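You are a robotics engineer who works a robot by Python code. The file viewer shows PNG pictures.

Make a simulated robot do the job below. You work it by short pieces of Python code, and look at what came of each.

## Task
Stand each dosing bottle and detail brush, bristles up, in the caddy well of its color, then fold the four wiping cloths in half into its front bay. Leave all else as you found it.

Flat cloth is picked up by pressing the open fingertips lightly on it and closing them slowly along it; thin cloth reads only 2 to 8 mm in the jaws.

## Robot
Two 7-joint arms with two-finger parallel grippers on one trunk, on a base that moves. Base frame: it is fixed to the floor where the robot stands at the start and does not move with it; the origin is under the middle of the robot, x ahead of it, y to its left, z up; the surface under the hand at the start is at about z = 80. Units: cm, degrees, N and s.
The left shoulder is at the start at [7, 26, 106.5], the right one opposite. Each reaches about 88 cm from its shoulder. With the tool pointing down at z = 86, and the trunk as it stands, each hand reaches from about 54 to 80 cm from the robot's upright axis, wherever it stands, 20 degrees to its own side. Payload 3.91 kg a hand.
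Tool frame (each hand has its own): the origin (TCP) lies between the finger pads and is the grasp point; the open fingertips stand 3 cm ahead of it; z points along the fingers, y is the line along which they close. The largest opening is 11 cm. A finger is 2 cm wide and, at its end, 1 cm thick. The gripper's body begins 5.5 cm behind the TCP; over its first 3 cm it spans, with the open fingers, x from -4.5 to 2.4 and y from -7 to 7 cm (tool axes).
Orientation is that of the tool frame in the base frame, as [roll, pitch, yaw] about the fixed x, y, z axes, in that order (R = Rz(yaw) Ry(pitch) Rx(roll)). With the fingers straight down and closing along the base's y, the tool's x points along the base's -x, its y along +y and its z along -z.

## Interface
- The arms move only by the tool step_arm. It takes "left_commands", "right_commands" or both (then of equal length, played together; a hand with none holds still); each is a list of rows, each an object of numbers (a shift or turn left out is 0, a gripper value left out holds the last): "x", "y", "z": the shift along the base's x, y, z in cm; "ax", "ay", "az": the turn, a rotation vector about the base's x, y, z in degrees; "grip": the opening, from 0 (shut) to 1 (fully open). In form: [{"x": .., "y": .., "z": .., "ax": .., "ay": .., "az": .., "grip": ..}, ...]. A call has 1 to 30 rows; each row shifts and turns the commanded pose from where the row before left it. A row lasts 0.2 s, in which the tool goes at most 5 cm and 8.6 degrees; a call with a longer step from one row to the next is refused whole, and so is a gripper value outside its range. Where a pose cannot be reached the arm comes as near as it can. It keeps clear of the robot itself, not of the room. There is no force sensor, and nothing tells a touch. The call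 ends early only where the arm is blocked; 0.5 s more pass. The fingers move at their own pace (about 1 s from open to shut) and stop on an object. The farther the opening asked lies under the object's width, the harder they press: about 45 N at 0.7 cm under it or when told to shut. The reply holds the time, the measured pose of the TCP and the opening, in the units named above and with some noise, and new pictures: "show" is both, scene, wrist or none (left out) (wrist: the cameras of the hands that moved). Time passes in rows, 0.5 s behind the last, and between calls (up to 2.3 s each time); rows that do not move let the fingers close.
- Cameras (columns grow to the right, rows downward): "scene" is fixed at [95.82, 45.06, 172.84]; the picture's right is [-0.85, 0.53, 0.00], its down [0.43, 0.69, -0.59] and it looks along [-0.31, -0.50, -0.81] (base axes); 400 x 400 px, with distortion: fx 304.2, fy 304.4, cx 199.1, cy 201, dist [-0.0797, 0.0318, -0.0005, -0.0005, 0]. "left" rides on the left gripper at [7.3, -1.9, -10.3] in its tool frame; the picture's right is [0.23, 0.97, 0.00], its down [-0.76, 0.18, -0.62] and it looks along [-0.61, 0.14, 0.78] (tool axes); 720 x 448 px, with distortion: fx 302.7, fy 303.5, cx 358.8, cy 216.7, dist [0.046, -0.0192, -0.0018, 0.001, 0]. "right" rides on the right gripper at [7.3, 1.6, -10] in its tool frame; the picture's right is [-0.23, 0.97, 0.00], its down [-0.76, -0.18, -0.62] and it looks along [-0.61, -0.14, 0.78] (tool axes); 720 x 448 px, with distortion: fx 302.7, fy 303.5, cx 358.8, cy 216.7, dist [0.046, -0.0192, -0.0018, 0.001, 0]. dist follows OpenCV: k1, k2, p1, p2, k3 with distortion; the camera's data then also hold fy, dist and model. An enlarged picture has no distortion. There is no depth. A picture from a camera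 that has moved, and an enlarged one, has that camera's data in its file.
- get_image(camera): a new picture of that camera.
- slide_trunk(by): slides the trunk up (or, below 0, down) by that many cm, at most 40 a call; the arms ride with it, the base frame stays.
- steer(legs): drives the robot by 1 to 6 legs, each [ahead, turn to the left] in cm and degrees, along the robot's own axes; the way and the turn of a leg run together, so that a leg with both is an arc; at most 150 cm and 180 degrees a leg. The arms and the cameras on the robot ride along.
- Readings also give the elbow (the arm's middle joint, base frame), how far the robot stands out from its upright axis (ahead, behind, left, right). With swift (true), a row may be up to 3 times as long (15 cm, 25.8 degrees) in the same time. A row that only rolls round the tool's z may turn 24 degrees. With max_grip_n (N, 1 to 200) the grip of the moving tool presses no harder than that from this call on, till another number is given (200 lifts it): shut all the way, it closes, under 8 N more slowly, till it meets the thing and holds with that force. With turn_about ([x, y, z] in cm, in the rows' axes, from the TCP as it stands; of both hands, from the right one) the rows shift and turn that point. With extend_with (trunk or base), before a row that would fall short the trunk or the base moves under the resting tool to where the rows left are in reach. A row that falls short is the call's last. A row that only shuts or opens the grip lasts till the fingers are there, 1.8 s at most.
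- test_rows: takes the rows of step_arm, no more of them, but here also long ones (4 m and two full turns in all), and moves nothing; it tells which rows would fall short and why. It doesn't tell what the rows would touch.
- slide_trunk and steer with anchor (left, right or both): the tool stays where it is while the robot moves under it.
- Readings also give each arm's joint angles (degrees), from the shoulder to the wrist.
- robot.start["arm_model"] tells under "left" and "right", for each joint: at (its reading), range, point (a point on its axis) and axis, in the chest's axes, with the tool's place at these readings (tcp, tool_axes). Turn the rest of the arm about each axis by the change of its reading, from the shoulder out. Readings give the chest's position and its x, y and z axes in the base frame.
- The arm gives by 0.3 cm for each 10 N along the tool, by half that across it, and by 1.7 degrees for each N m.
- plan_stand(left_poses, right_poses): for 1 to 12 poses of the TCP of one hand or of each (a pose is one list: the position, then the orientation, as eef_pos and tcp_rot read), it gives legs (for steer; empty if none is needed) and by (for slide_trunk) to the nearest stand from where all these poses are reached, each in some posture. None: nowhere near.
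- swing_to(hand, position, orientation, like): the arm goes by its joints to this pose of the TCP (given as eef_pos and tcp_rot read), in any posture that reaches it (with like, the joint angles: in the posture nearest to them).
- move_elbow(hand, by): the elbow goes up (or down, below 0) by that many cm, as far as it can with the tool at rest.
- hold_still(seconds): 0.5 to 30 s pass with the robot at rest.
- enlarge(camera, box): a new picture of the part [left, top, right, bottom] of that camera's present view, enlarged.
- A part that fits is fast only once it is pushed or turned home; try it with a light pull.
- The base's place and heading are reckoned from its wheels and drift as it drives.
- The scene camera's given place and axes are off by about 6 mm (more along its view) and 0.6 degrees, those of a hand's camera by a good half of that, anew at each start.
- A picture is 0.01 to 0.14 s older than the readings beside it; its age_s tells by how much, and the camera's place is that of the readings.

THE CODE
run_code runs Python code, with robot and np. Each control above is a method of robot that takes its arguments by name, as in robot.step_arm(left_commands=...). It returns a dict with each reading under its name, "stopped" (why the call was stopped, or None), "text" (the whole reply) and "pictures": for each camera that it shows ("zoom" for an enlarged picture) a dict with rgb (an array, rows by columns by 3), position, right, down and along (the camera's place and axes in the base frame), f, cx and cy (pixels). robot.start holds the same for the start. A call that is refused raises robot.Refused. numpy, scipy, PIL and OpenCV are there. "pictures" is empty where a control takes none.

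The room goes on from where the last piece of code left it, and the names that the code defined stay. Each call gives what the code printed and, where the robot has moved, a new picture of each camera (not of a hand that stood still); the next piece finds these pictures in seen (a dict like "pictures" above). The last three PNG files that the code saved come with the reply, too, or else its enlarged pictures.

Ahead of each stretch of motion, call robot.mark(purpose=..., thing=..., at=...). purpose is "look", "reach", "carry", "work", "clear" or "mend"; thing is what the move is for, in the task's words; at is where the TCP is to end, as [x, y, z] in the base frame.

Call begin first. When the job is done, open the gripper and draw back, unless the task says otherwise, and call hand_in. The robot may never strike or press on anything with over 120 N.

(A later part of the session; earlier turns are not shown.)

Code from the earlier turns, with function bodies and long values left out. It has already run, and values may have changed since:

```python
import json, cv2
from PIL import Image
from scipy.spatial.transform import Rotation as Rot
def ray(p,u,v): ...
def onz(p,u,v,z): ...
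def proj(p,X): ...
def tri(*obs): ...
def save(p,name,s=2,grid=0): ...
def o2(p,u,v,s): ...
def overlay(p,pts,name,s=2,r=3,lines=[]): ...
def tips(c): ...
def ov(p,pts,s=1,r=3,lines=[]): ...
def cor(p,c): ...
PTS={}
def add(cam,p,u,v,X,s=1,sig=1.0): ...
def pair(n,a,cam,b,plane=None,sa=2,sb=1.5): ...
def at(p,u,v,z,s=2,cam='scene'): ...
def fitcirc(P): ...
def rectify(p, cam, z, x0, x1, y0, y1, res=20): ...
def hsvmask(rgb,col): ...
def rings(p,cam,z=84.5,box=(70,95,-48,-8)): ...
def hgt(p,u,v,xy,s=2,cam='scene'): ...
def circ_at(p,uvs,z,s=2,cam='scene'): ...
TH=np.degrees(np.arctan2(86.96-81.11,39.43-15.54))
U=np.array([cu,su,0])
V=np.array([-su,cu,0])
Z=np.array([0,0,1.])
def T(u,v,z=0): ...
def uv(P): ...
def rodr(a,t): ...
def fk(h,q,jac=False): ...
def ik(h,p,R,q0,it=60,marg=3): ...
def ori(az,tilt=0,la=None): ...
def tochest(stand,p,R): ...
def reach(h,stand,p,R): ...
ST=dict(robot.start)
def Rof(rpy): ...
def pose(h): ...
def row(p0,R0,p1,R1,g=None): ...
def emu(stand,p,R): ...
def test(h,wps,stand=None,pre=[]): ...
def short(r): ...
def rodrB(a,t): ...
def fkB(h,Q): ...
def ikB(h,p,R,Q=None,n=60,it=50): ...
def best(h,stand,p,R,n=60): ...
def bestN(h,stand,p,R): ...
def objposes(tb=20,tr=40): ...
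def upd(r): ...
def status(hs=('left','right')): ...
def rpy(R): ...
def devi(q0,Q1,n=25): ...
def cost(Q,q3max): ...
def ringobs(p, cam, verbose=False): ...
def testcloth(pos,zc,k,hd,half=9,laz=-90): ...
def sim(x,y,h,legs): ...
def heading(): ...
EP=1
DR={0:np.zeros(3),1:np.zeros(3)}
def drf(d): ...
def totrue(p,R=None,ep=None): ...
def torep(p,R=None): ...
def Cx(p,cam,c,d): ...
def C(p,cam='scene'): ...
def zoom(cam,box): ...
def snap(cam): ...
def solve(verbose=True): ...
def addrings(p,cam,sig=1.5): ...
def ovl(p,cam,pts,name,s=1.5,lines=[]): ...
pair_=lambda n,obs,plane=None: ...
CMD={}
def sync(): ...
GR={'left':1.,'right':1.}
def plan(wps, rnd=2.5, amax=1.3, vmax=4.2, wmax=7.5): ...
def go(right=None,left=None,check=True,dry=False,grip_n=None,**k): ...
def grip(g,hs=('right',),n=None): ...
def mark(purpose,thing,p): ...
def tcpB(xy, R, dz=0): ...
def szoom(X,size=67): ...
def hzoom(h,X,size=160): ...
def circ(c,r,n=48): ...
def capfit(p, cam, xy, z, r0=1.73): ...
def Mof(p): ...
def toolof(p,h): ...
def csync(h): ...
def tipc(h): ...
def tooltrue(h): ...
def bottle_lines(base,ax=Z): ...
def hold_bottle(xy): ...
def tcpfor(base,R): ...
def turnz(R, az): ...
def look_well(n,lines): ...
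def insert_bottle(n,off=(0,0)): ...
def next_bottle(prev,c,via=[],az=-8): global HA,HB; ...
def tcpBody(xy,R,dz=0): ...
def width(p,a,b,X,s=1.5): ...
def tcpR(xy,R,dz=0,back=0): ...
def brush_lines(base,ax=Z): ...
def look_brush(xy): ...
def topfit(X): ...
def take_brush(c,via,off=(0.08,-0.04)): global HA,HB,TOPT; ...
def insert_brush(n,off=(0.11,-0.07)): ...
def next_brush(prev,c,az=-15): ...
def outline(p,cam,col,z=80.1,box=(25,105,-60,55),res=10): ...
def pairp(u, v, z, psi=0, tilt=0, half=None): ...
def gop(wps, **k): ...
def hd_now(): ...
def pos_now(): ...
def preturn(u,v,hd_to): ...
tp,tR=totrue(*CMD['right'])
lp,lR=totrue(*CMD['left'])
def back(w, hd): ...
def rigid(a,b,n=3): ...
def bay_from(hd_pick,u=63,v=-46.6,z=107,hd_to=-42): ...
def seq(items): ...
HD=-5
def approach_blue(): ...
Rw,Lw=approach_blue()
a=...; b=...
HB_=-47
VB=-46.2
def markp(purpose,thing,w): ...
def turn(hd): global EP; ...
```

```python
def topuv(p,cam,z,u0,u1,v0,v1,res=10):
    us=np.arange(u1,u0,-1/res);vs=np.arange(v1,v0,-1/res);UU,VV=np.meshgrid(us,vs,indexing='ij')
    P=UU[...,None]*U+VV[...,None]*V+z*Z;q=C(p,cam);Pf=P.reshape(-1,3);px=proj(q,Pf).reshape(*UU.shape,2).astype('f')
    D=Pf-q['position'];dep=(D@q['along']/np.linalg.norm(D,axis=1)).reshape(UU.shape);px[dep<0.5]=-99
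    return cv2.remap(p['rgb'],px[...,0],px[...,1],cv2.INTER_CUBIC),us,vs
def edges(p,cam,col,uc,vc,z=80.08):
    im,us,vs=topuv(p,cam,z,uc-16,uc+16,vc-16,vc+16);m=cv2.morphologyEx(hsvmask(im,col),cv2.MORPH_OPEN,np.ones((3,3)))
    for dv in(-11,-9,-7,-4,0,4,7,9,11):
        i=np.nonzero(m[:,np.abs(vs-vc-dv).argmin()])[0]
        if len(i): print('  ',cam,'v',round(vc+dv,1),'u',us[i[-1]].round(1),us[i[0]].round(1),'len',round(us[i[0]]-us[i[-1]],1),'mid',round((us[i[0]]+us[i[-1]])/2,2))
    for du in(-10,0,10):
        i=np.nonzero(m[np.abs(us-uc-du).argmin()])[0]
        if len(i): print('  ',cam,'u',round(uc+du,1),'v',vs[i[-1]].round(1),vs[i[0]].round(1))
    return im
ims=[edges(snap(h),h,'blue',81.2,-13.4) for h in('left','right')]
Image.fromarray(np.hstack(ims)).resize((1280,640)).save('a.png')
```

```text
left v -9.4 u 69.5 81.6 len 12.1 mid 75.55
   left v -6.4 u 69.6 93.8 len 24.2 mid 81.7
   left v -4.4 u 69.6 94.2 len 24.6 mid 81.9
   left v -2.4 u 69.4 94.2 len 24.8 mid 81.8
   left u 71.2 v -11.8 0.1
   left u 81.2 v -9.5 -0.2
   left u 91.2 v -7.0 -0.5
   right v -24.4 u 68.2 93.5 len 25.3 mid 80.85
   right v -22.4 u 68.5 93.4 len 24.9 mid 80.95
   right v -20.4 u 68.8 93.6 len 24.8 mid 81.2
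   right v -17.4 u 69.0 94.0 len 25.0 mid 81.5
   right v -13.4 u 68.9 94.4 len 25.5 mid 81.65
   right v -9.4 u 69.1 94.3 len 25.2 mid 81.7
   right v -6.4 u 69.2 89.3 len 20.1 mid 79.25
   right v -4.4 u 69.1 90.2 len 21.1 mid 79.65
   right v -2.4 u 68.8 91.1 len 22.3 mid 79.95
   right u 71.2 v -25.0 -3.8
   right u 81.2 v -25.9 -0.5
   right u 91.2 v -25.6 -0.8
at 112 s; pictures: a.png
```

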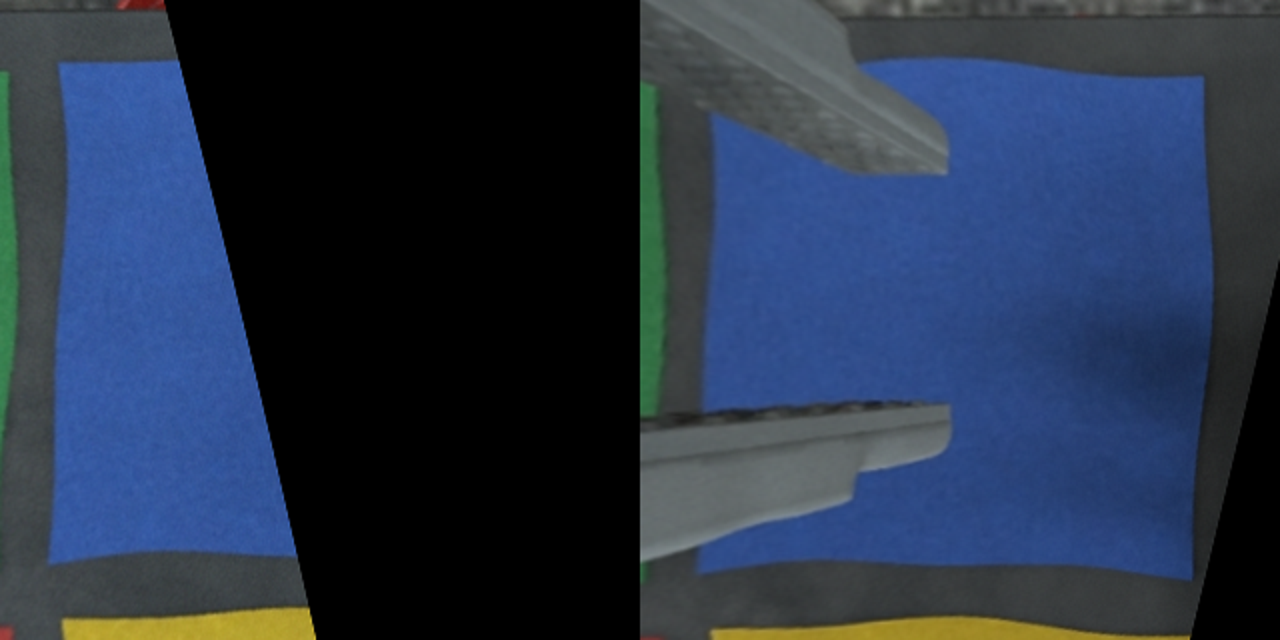

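```python
OFFS={'left':np.zeros(3),'right':np.zeros(3)}
def gop(wps,**k):
    Rr=[];Ll=[]
    for w in wps:
        w=list(w)+[None]*(7-len(w));r_,l_=pairp(*w[:5]);Rr.append((r_[0]+OFFS['right'],r_[1],w[5],w[6]));Ll.append((l_[0]+OFFS['left'],l_[1],w[5],w[6]))
    return go(right=Rr,left=Ll,**k)
def contact():
    out={}
    for h in('right','left'):
        p,R=toolof(snap(h),h);e=p-CMD[h][0];out[h]=e[2]
        print(h,'tip',uv(totrue(p+3*R[:,2])),'err',uv(e),Rot.from_matrix(R@CMD[h][1].T).as_rotvec(degrees=True))
    return out
OFFS['right']=T(-0.1,0.2);OFFS['left']=T(0.65,0.5)
gop([(81.25,-13.4,90,0,0),(81.25,-13.4,81.5,0,0),(81.25,-13.4,79.8,0,0,None,0.6)],grip_n=200)
contact()
save(szoom(T(81.2,-13.4,82),100),'a.png')
```

```text
right 10 rows -> [ 81.44 -22.14  83.15] err [0.26 0.13 0.35] [0.1  0.02 0.22] w 4.51 q [  88.   -5. -127.   54.  -58.   19.   60.]
left 10 rows -> [81.75 -4.25 83.14] err [-0.06 -0.38  0.34] [ 0.1   0.02 -0.18] w 4.52 q [  89.    3. -125.   64.  -58.   14. -110.]
right tip [ 81.2  -22.25  80.27] err [ 0.05 -0.06  0.47] [ 0.11 -0.03  0.17]
left tip [81.89 -4.03 79.99] err [-0.02 -0.13  0.19] [ 0.06 -0.12 -0.15]
at 115 s; pictures: scene, right, left, a.png
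```

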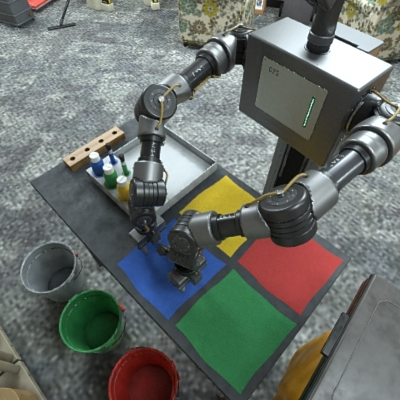

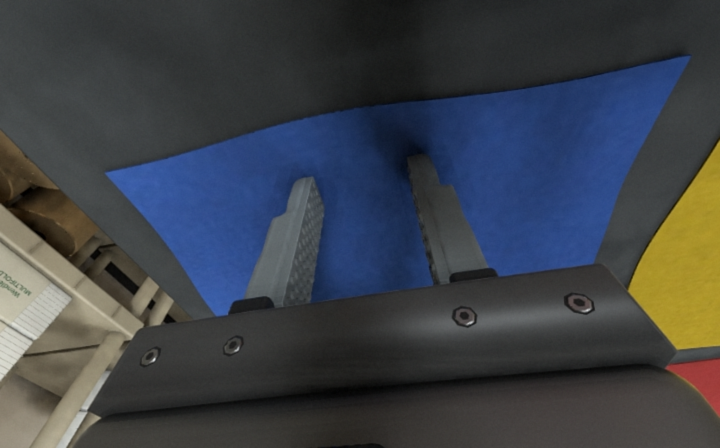

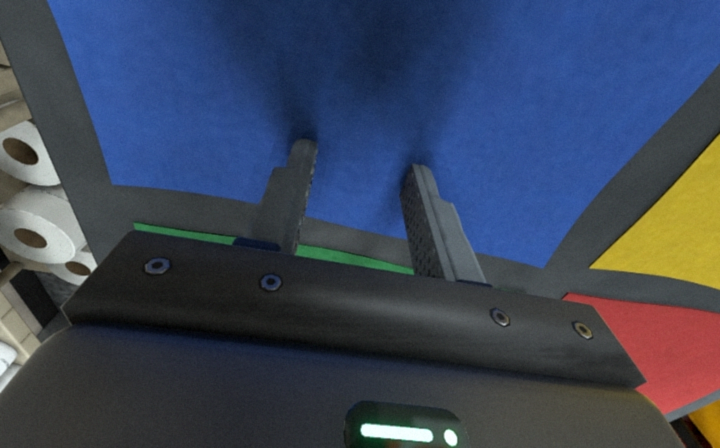

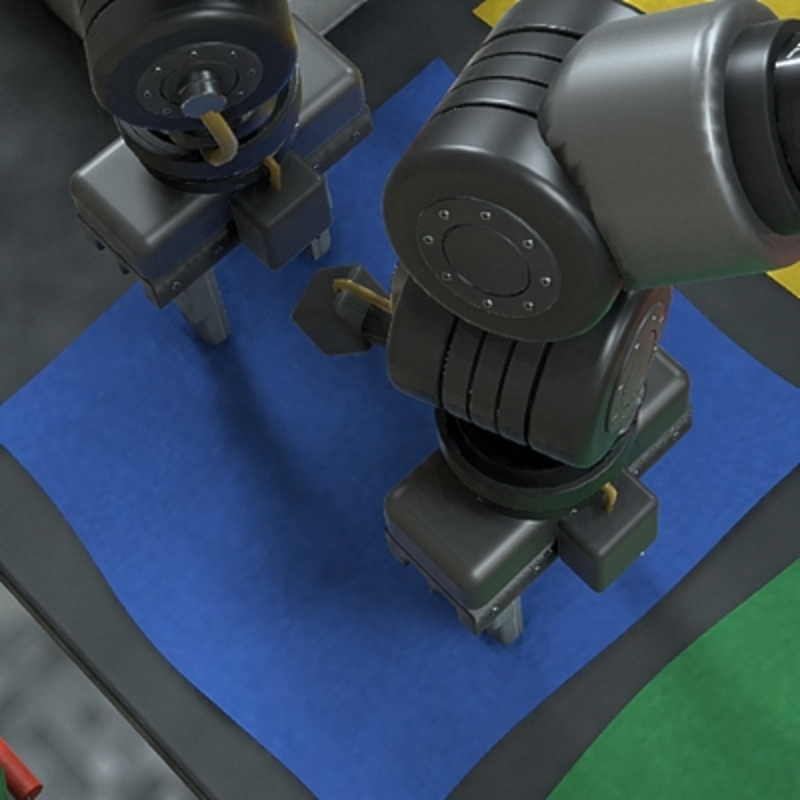

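```python
for h in('left','right'): edges(snap(h),h,'blue',81.2,-13.4)
def pinch(g0=0.41):
    gs=list(np.arange(g0-0.045,0.03,-0.045))+[0,0,0]
    rows=[dict(grip=float(g)) for g in gs]
    r=upd(robot.step_arm(left_commands=rows,right_commands=rows,max_grip_n=200));GR['left']=GR['right']=0
    print('widths',ST['right_width'],ST['left_width'],'t',ST['clock']);contact()
pinch()
save(szoom(T(81.2,-13.4,82),110),'a.png')
save(zoom('right',[240,90,500,250]),'b.png',1.3);save(zoom('left',[230,80,490,240]),'c.png',1.3)
```

```text
left v -13.4 u 71.3 71.5 len 0.2 mid 71.4
   left v -9.4 u 69.6 88.4 len 18.8 mid 79.0
   left v -6.4 u 69.7 94.1 len 24.4 mid 81.9
   left v -4.4 u 69.7 94.0 len 24.3 mid 81.85
   left v -2.4 u 69.5 94.0 len 24.5 mid 81.75
   left u 71.2 v -13.3 -0.0
   left u 81.2 v -11.1 -0.2
   left u 91.2 v -8.7 -0.6
   right v -24.4 u 68.2 93.3 len 25.1 mid 80.75
   right v -22.4 u 68.6 93.3 len 24.7 mid 80.95
   right v -20.4 u 68.9 93.4 len 24.5 mid 81.15
   right v -17.4 u 69.0 93.8 len 24.8 mid 81.4
   right v -13.4 u 86.7 94.3 len 7.6 mid 90.5
   right u 71.2 v -25.0 -13.5
   right u 81.2 v -25.9 -13.6
   right u 91.2 v -25.6 -15.2
widths 0.22 0.21 t 118.5
right tip [ 81.15 -22.24  80.28] err [-0.01 -0.04  0.48] [ 0.02 -0.19  0.07]
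left tip [81.83 -4.01 80.  ] err [-0.07 -0.1   0.2 ] [-0.23 -0.07  0.15]
at 119 s; pictures: scene, right, left, a.png, b.png, c.png
```

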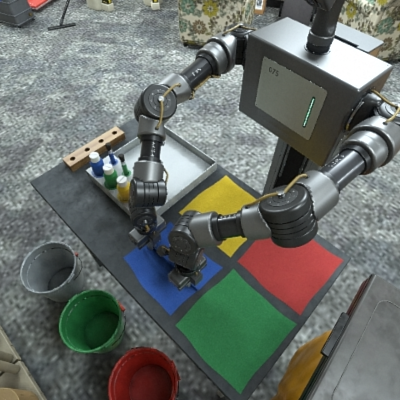

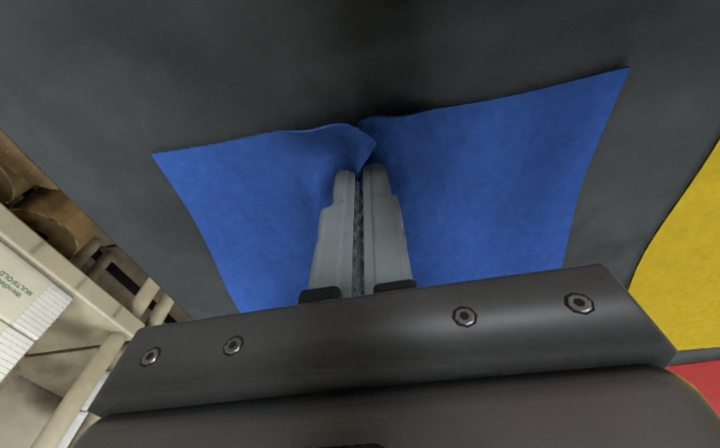

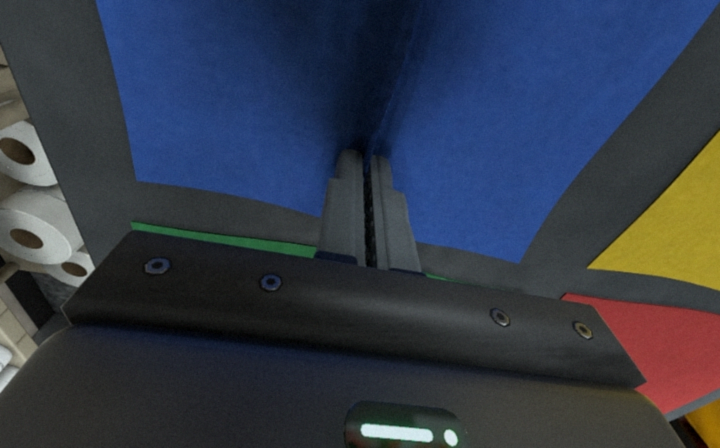

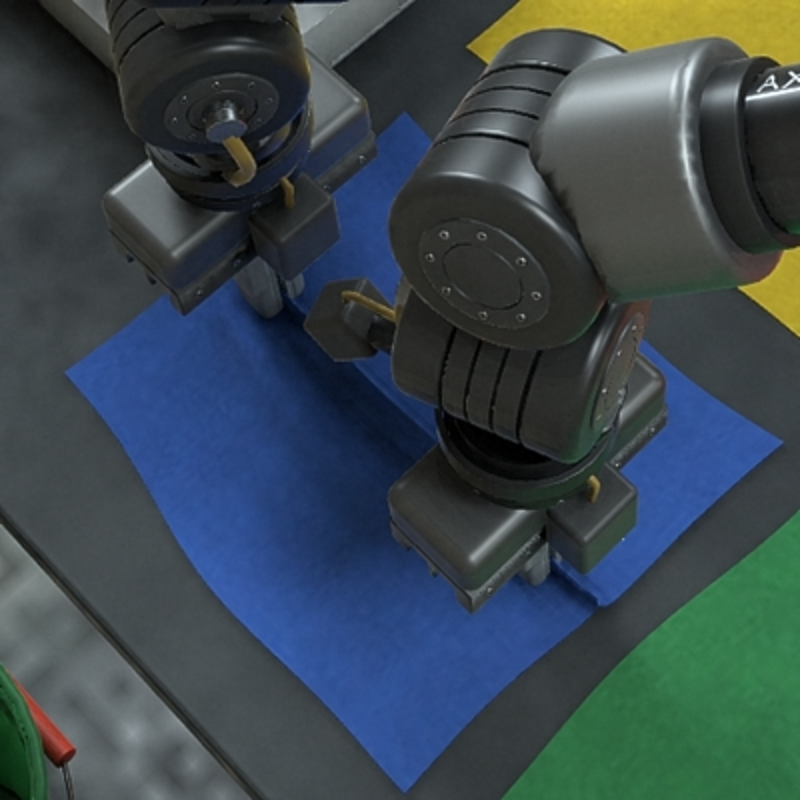

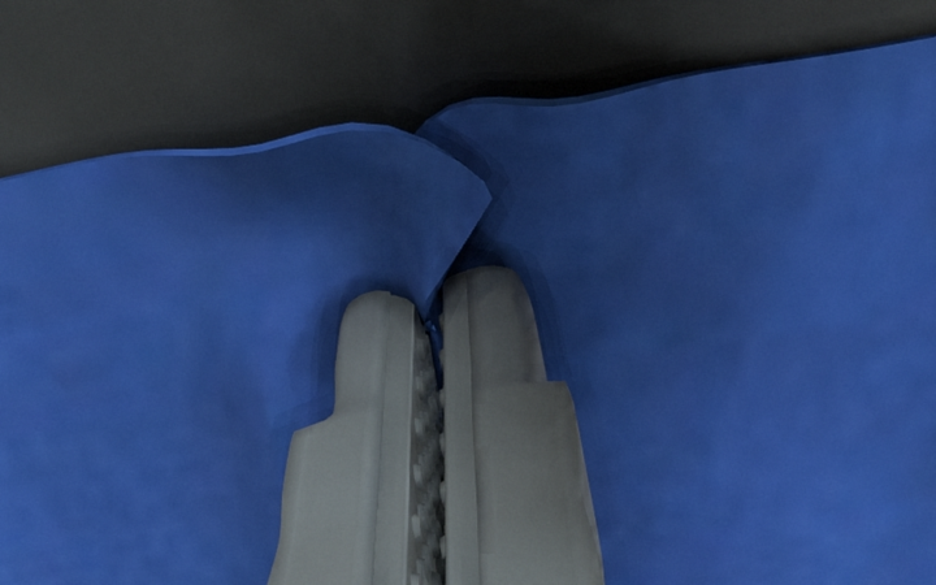

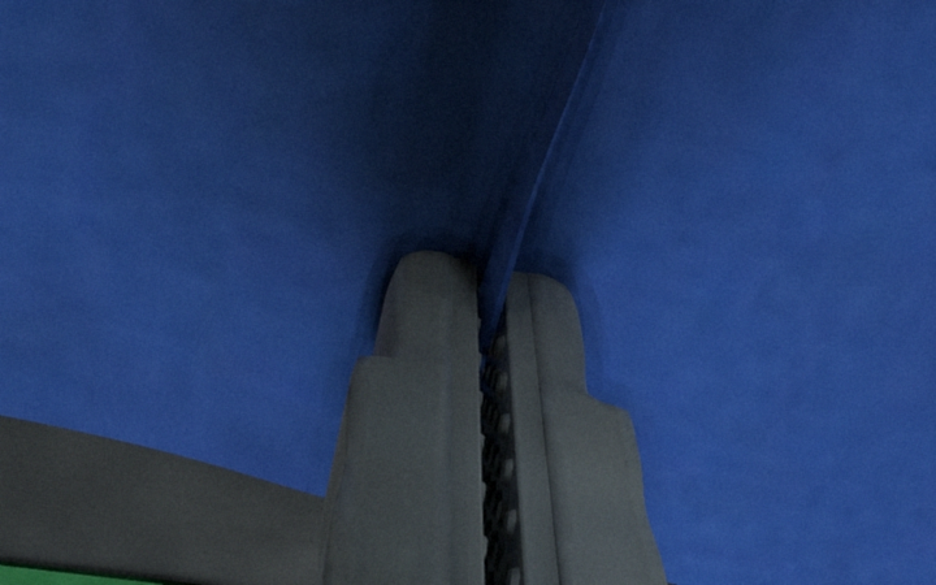

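```python
for h in('left','right'): edges(snap(h),h,'blue',81.2,-13.4)
UH=63
tgt=bay_from(hd_now(),UH,VB,107,HB_);print(tgt)
markp('work','blue wiping cloth',tgt)
up=(81.25,-13.4,94,0,0)
gop([(81.25,-13.4,84,0,0,None,2),(*up,None,2.8)]+rigid(up,tgt,4),vmax=3.2,amax=0.9,wmax=6)
print(ST['right_width'],ST['left_width'])
save(szoom(T(tgt[0],tgt[1],101),130),'a.png')
```

```text
left v -13.4 u 71.2 71.6 len 0.4 mid 71.4
   left v -9.4 u 71.2 88.1 len 16.9 mid 79.65
   left v -6.4 u 71.4 92.5 len 21.1 mid 81.95
   left v -4.4 u 71.3 92.5 len 21.2 mid 81.9
   left v -2.4 u 71.1 92.6 len 21.5 mid 81.85
   left u 71.2 v -13.4 0.1
   left u 81.2 v -11.1 -5.6
   left u 91.2 v -8.6 -0.8
   right v -24.4 u 70.3 90.6 len 20.3 mid 80.45
   right v -22.4 u 70.5 90.8 len 20.3 mid 80.65
   right v -20.4 u 70.8 91.1 len 20.3 mid 80.95
   right v -17.4 u 70.8 91.7 len 20.9 mid 81.25
   right v -13.4 u 88.4 92.3 len 3.9 mid 90.35
   right u 71.2 v -25.0 -13.5
   right u 81.2 v -25.3 -23.0
   right u 91.2 v -20.0 -13.4
(np.float64(76.28982128718619), np.float64(-8.674314810001253), 107, np.float64(42.0785481572038), 0)
right 16 rows -> [ 82.48 -15.12 109.85] err [ 0.25  0.09 -0.15] [-0.03  0.14  0.04] w 0.22 q [ 117.  -15. -132.   54.  -64.   50.   23.]
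left 16 rows -> [ 70.78  -1.79 110.09] err [-0.06 -0.32  0.09] [ 0.11  0.17 -0.16] w 0.21 q [ 122.   17. -112.  108.  -69.   26.  -44.]
0.22 0.21
at 122 s; pictures: scene, right, left, a.png
```

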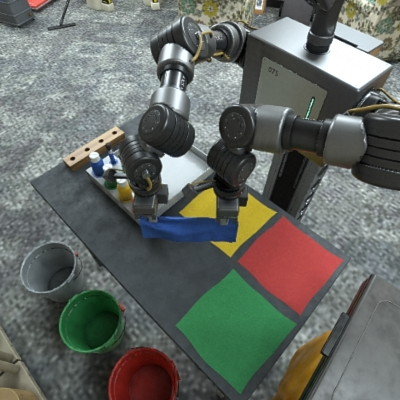

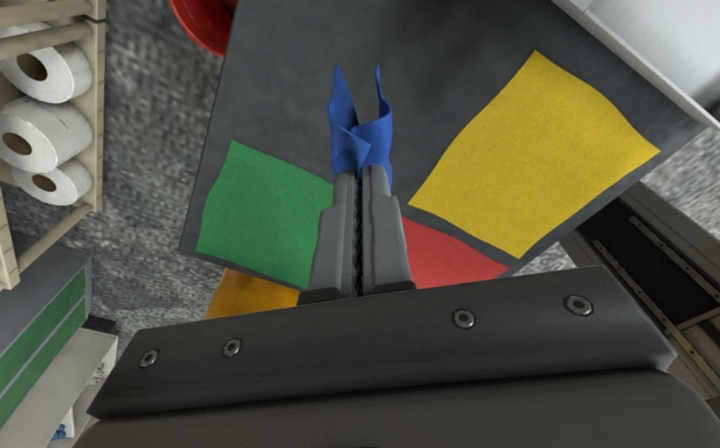

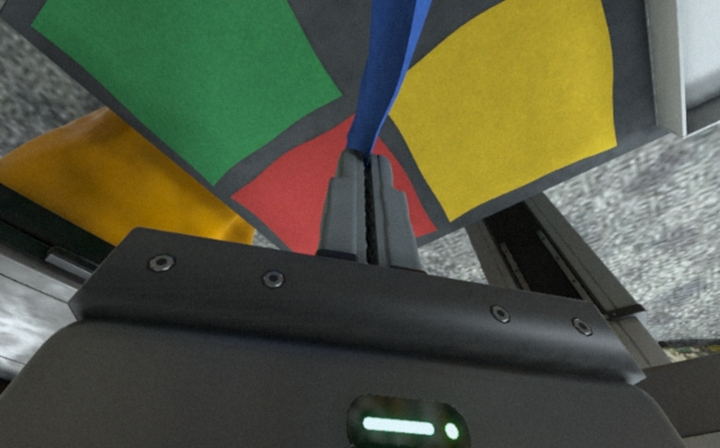

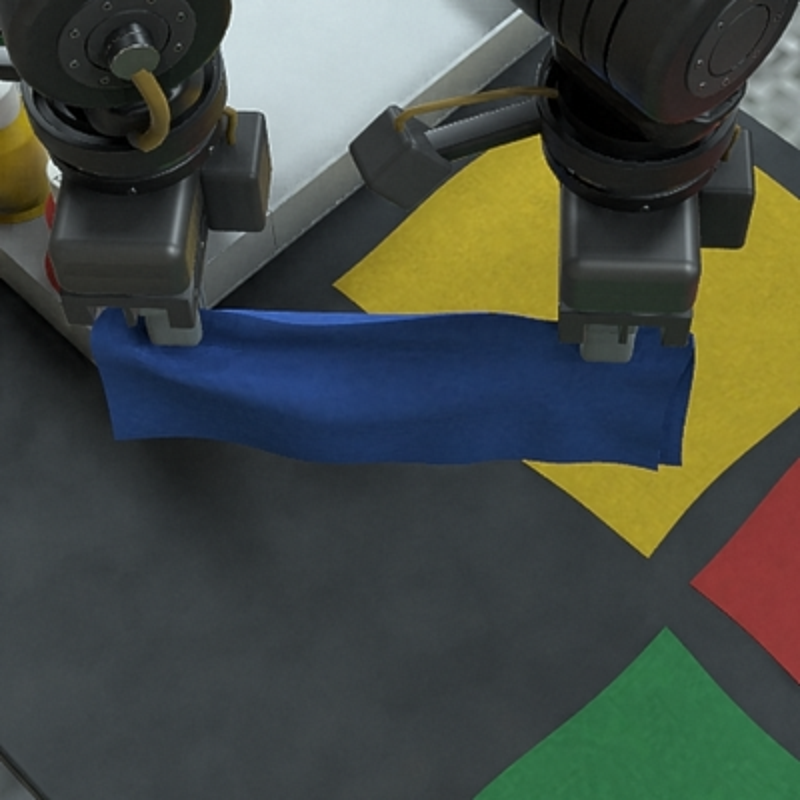

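```python
markp('carry','blue wiping cloth',(UH,VB,107,0,0))
turn(HB_);print(ST['right_width'],ST['left_width']);contact()
sc=szoom(T(56,VB,92),130);ovl(sc,'scene',tipc('left')+tipc('right'),'a.png',2)
for h,f in(('right','b.png'),('left','c.png')): ovl(snap(h),h,list(PTS.values()),f,1.5)
```

```text
heading -48.29715116705772 [ 21.06 -10.11] 123.45
0.22 0.22
right tip [ 61.97 -56.05 106.92] err [0. 0. 0.] [0. 0. 0.]
left tip [ 63.12 -38.   107.04] err [0. 0. 0.] [0. 0. 0.]
at 126 s; pictures: scene, right, left, a.png, b.png, c.png
```

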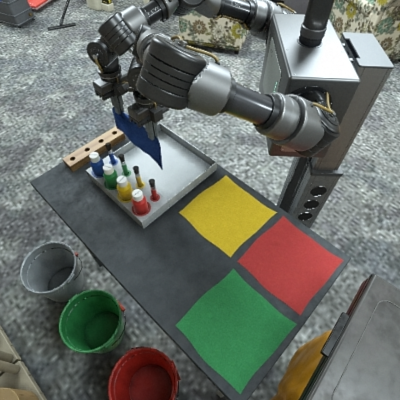

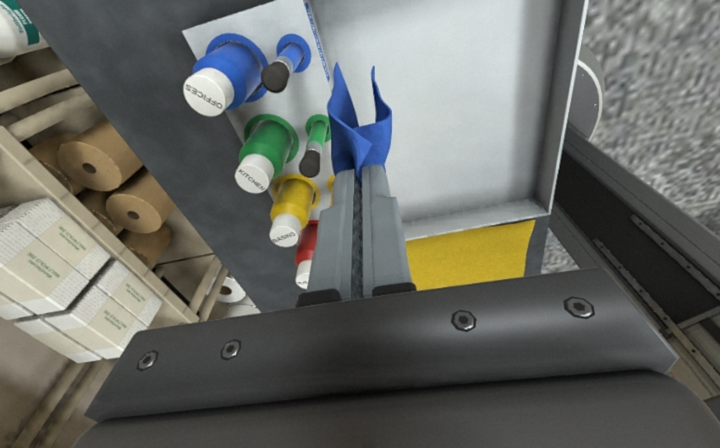

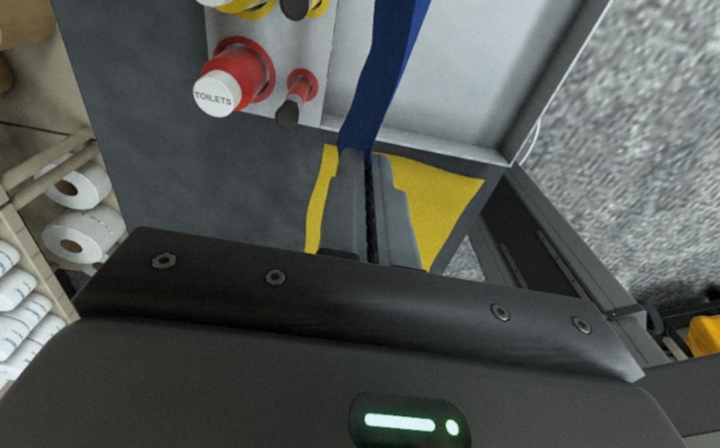

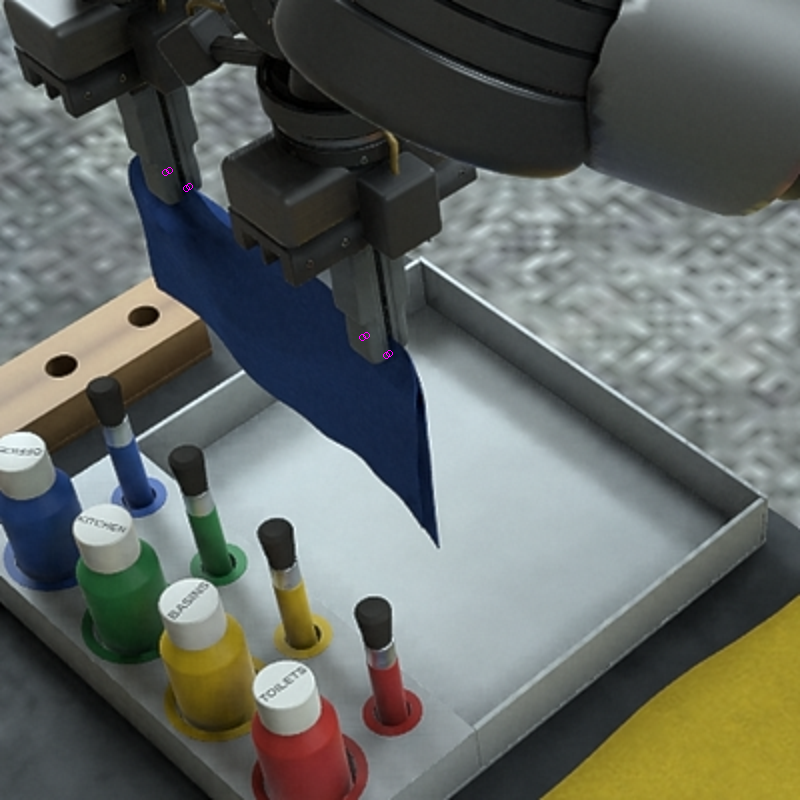

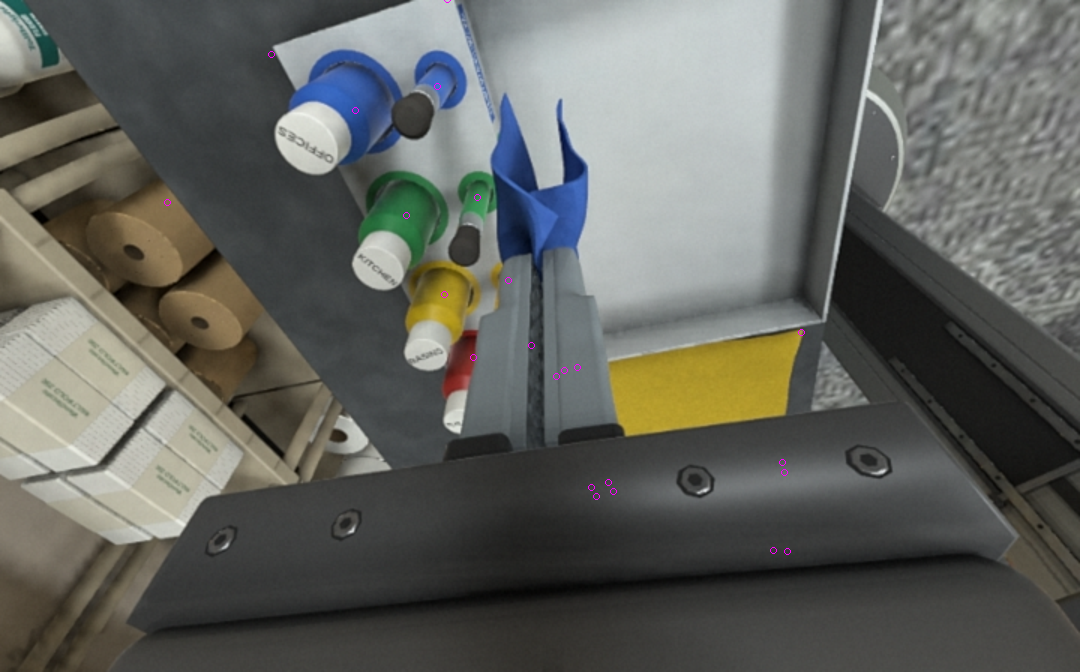

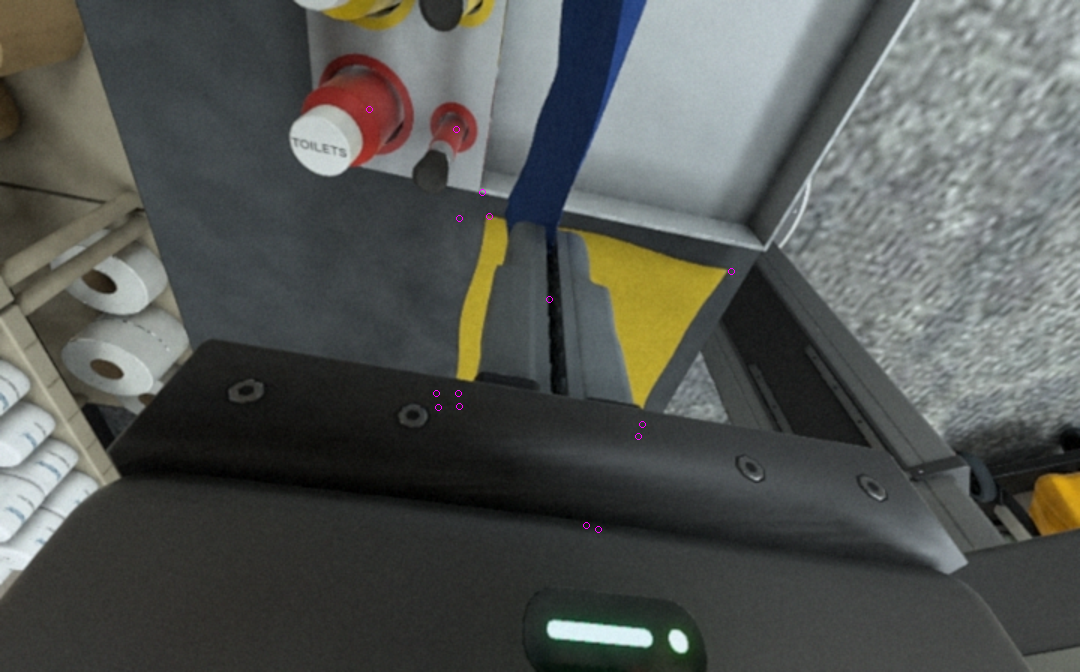

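```python
OFFS['right']=T(0,0);OFFS['left']=T(0.35,0.0)
def lay(uf,zs,u0=62.8,H=11.0):
    # uf: last place of the fingertips, zs: height of the surface laid on
    return [(u0,VB,zs+H+3,0,0),(u0-0.8,VB,zs+H+0.5,0,0,None,2),(u0-3.6,VB,zs+H-1.3,0,5,None,2),(uf+6.2,VB,zs+6.6,0,15,None,2),(uf+2.4,VB,zs+3.2,0,25,None,2),(uf,VB,zs+1.5,0,30,None,1.6)]
w=lay(50.0,80.3);markp('work','blue wiping cloth',w[-1])
gop(w,vmax=3.2,amax=0.9,rnd=1.5);contact()
save(szoom(T(55,VB,84),110),'a.png')
```

```text
17 rows; test: left hand would fall short: row 17 (row 17: joint 2, 5 at its end (1 is at the shoulder); short by 0.4 cm and 1.0 degrees; the last pose is in reach with the trunk moved by -10.0 cm; with extend_with the robot looks for a place from which the rows are in reach)
right tip [ 61.97 -56.05 106.92] err [0. 0. 0.] [0. 0. 0.]
left tip [ 63.12 -38.   107.04] err [0. 0. 0.] [0. 0. 0.]
at 126 s; pictures: scene, a.png
```

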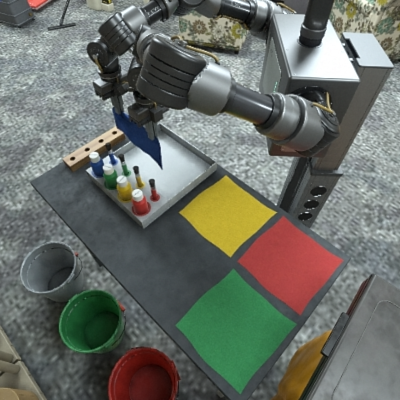

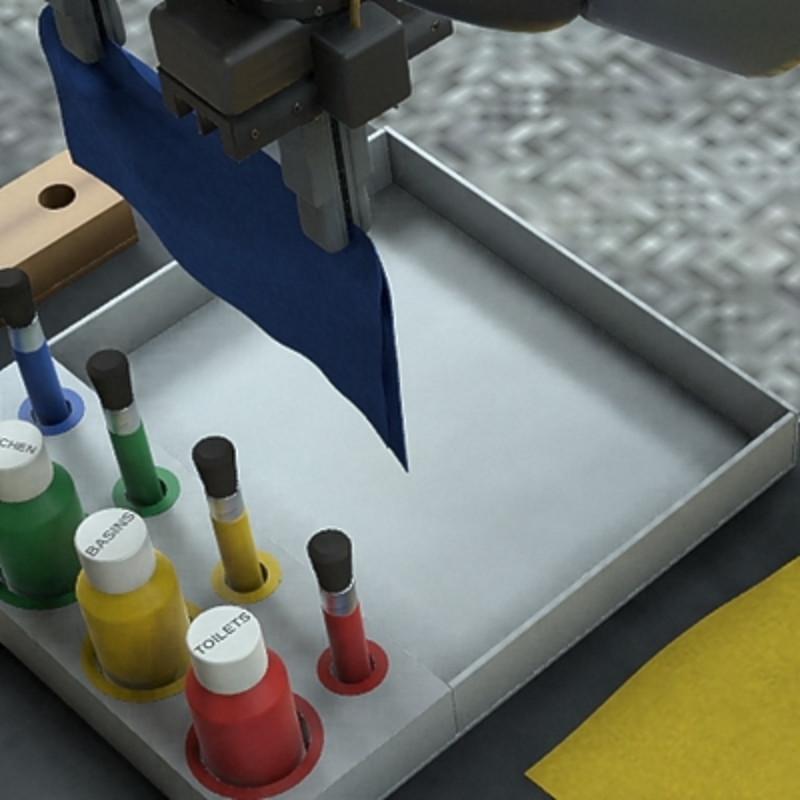

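```python
VB=-45.9
def lay(uf,zs,u0=62.8,H=11.0,tl=25):
    return [(u0,VB,zs+H+3,0,0),(u0-0.8,VB,zs+H+0.5,0,0,None,2),(u0-3.4,VB,zs+H-1.3,0,5,None,2),(uf+5.9,VB,zs+6.6,0,14,None,2),(uf+2.3,VB,zs+3.2,0,tl-3,None,2),(uf,VB,zs+1.5,0,tl,None,1.6)]
w=lay(50.8,80.3)
gop(w+[(48.6,VB,84.3,0,20),(49,VB,92,0,5)],dry=True)
gop(w,vmax=3.2,amax=0.9,rnd=1.5);contact()
save(szoom(T(55,VB,84),110),'a.png')
```

```text
20 rows; test: every row is in reach
right 17 rows -> [ 49.78 -54.73  84.51] err [ 0.2   0.22 -0.01] [ 0.05  0.22 -0.18] w 0.22 q [  88.   21. -120.  104.  -38.  -21.   27.]
left 17 rows -> [ 49.6  -37.1   84.58] err [-0.23 -0.26  0.06] [-0.22  0.05  0.02] w 0.21 q [  93.  -20. -127.  106.  -77.  -10.   -5.]
right tip [ 50.84 -54.85  81.89] err [0.05 0.05 0.09] [ 0.    0.18 -0.14]
left tip [ 51.01 -37.03  81.92] err [-0.13 -0.11  0.12] [-0.24  0.04 -0.01]
at 130 s; pictures: scene, right, left, a.png
```

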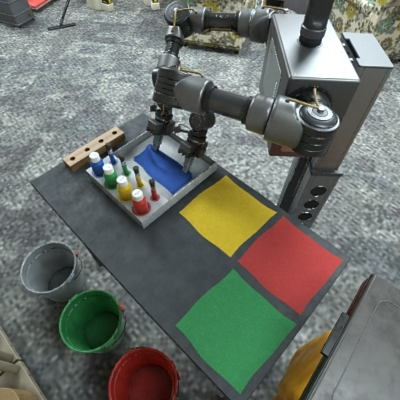

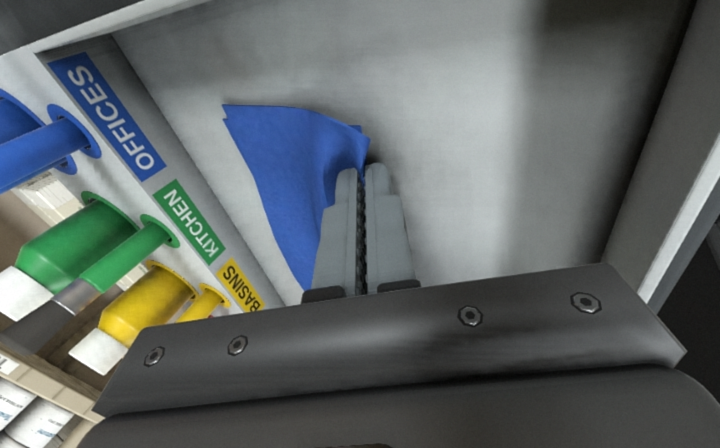

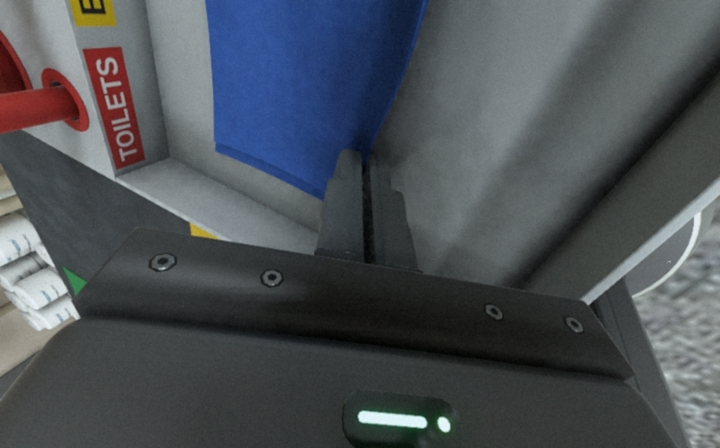

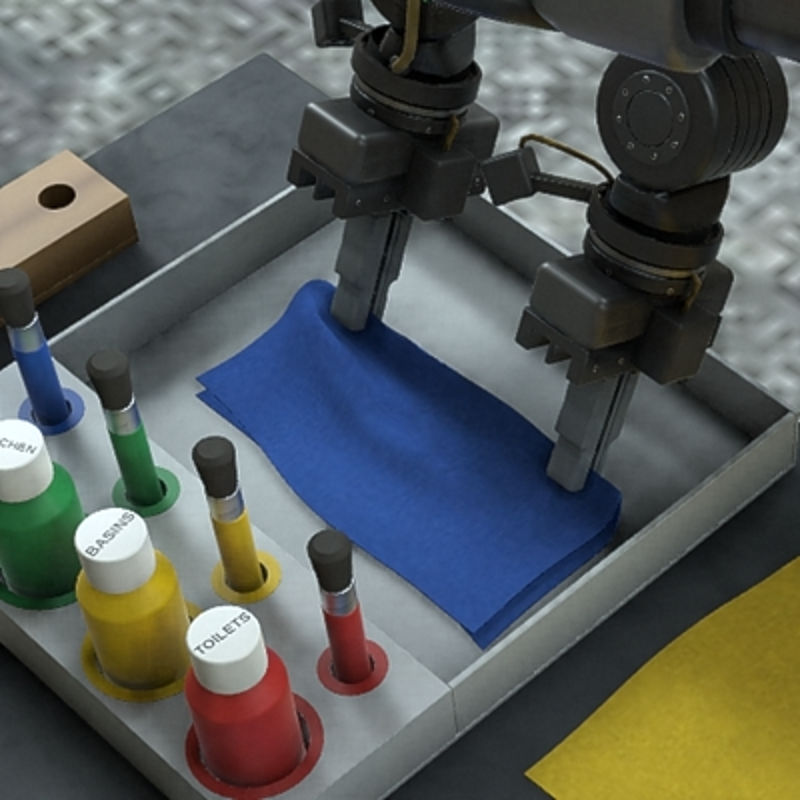

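```python
def release(uf,zs):
    markp('clear',CUR+' wiping cloth',(uf-1.5,VB,zs+13,0,0))
    grip(0.19,('right','left'))
    gop([(uf-2.3,VB,zs+3.6,0,21,None,2),(uf-2.3,VB,zs+7,0,12,0.41),(uf-1.5,VB,zs+13,0,0)],rnd=1.5)
CUR='blue';release(50.8,80.3)
sc=szoom(T(55,VB,82),100);save(sc,'a.png')
im,us,vs=topuv(sc,'scene',80.6,38,70,-66,-27,20);Image.fromarray(im).save('b.png')
```

```text
right width 2.12 err [ 0.18  0.17 -0.04]
left width 2.11 err [-0.15 -0.28  0.02]
right 7 rows -> [ 49.49 -54.78  96.25] err [ 0.15  0.17 -0.05] [ 0.05 -0.19 -0.18] w 4.52 q [ 106.    8. -117.   95.  -64.   13.   38.]
left 7 rows -> [ 49.41 -37.19  96.31] err [-0.16 -0.34  0.01] [ 0.17  0.15 -0.08] w 4.51 q [ 104.    2. -109.  118.  -67.    4.  -18.]
at 133 s; pictures: scene, right, left, a.png, b.png
```

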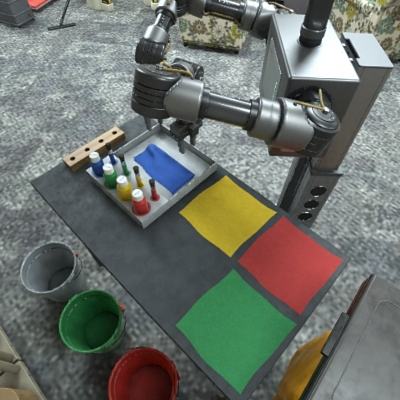

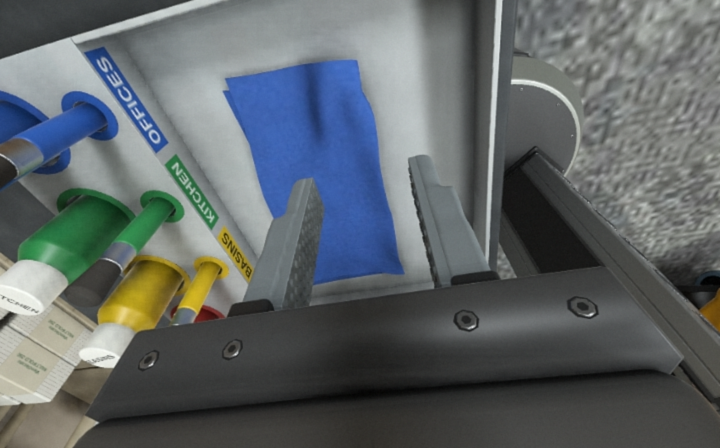

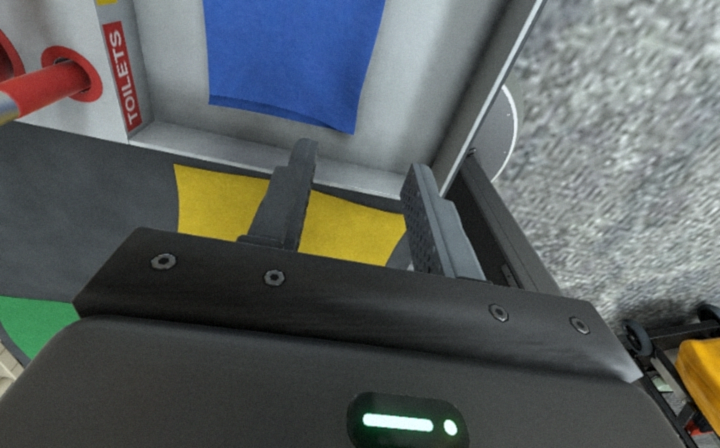

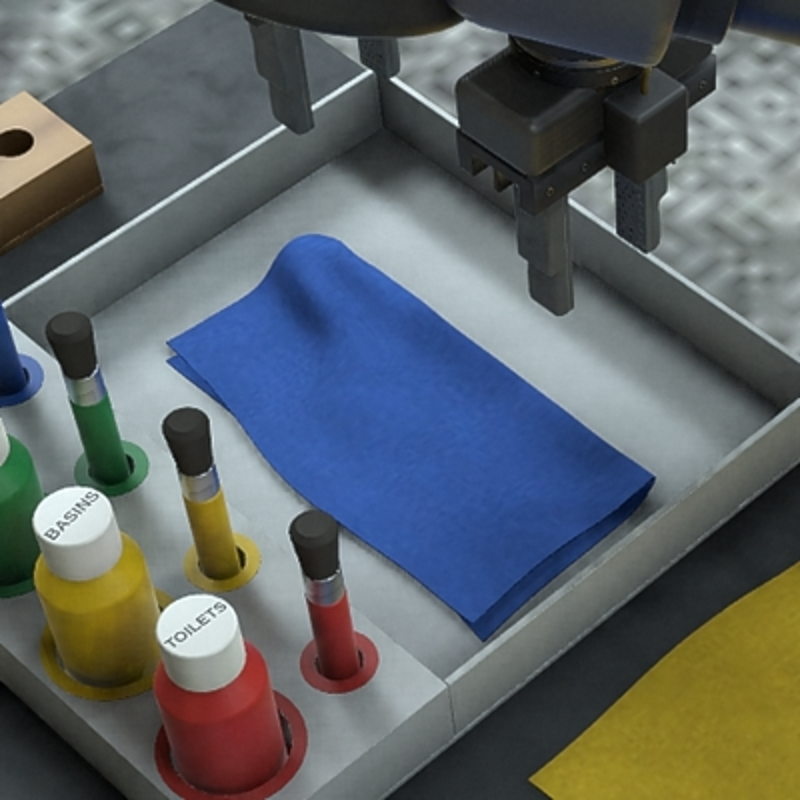

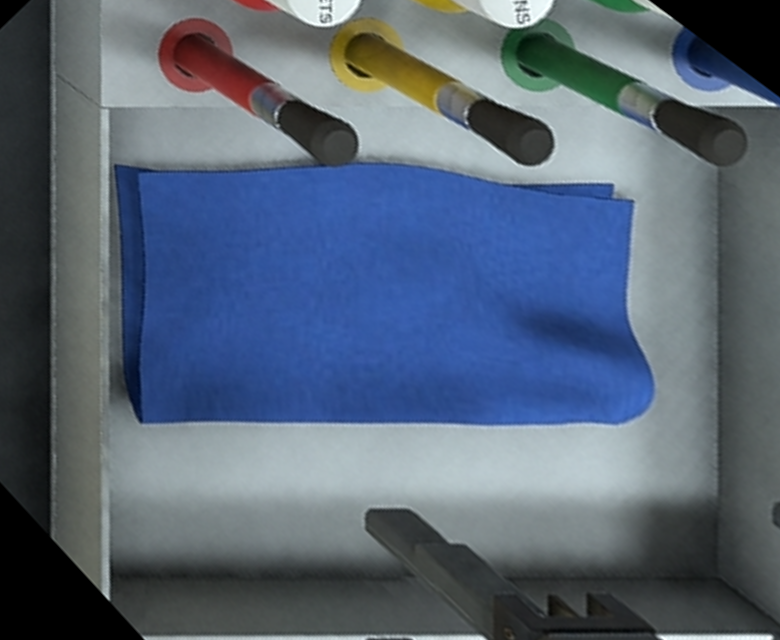

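```python
HALF=9.5;csync('left');csync('right')
def cur_pair():
    a=totrue(*CMD['right']);b=totrue(*CMD['left']);c=uv((a[0]+3*a[1][:,2]+b[0]+3*b[1][:,2])/2);d=uv(b[0]-a[0])
    return (c[0],c[1],c[2],np.degrees(np.arctan2(-d[0],d[1])),0)
def pre(w,hd):
    d=hd_now()-hd;p0=pos_now();a=np.radians(d);x=np.array(w[:2])-p0
    return (*(p0+[x[0]*np.cos(a)-x[1]*np.sin(a),x[0]*np.sin(a)+x[1]*np.cos(a)]),w[2],w[3]+d,w[4])
def dryall(u,v,hd,zh=94,hb=-47.5):
    h0=pre((u,v,zh,0,0),hd);up=(u,v,94,0,0);tg=bay_from(hd,UH,VB,107,hb)
    w=rigid(cur_pair(),h0,3)+[pre((u,v,80,0,0),hd),pre(up,hd)]+[pre(x,hd) for x in rigid(up,tg,4)]+[pre(x[:5],hb) for x in lay(50.5,80.9)]
    print(hd,end=' ');gop(w,dry=True)
OFFS['right']=T(0,0);OFFS['left']=T(0,0)
for hd in(-10,-4,2): dryall(53.3,-13.4,hd)
```

```text
-10 30 rows; test: every row is in reach
-4 31 rows; test: every row is in reach
2 33 rows; test: every row is in reach
at 133 s; pictures: scene
```

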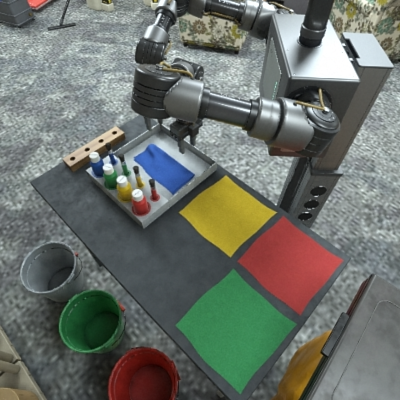

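```python
def goto_cloth(col,u,v,hd,zh=94):
    global CUR;CUR=col
    OFFS['right']=T(0,0);OFFS['left']=T(0,0);markp('reach',col+' wiping cloth',(u,v,80,0,0))
    if gop(rigid(cur_pair(),pre((u,v,zh,0,0),hd),3)) is None: return
    turn(hd);contact()
    ims=[edges(snap(h),h,col,u,v) for h in('left','right')]
    Image.fromarray(np.hstack(ims)).resize((1280,640)).save('a.png')
goto_cloth('yellow',53.3,-13.4,-7)
```

```text
right 9 rows -> [ 37.17 -40.92  97.  ] err [ 0.28  0.19 -0.  ] [0.18 0.13 0.32] w 4.52 q [ 106.    7. -109.  135.  -67.   -0.  118.]
left 9 rows -> [ 49.25 -26.94  96.98] err [-0.09 -0.2  -0.02] [0.18 0.13 0.12] w 4.51 q [ 106.    7. -108.  141.  -68.   -2.  -42.]
heading -6.646666495891554 [ 21.01 -10.13] 123.4
right tip [ 53.26 -22.6   94.27] err [0. 0. 0.] [0. 0. 0.]
left tip [53.36 -3.76 93.95] err [0. 0. 0.] [0. 0. 0.]
   left v -9.4 u 41.5 55.5 len 14.0 mid 48.5
   left v -6.4 u 41.7 66.2 len 24.5 mid 53.95
   left v -4.4 u 41.6 66.1 len 24.5 mid 53.85
   left v -2.4 u 41.4 66.1 len 24.7 mid 53.75
   left u 43.3 v -12.3 -0.1
   left u 53.3 v -9.9 -0.3
   left u 63.3 v -7.4 -0.7
   right v -24.4 u 40.3 65.5 len 25.2 mid 52.9
   right v -22.4 u 40.5 65.4 len 24.9 mid 52.95
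   right v -20.4 u 40.8 65.6 len 24.8 mid 53.2
   right v -17.4 u 41.0 66.0 len 25.0 mid 53.5
   right v -13.4 u 40.9 66.4 len 25.5 mid 53.65
   right v -9.4 u 41.1 61.0 len 19.9 mid 51.05
   right v -6.4 u 41.2 62.3 len 21.1 mid 51.75
   right v -4.4 u 41.1 63.2 len 22.1 mid 52.15
   right v -2.4 u 40.8 64.1 len 23.3 mid 52.45
   right u 43.3 v -25.2 -2.0
   right u 53.3 v -26.2 -0.7
   right u 63.3 v -25.8 -1.0
at 138 s; pictures: scene, right, left, a.png
```

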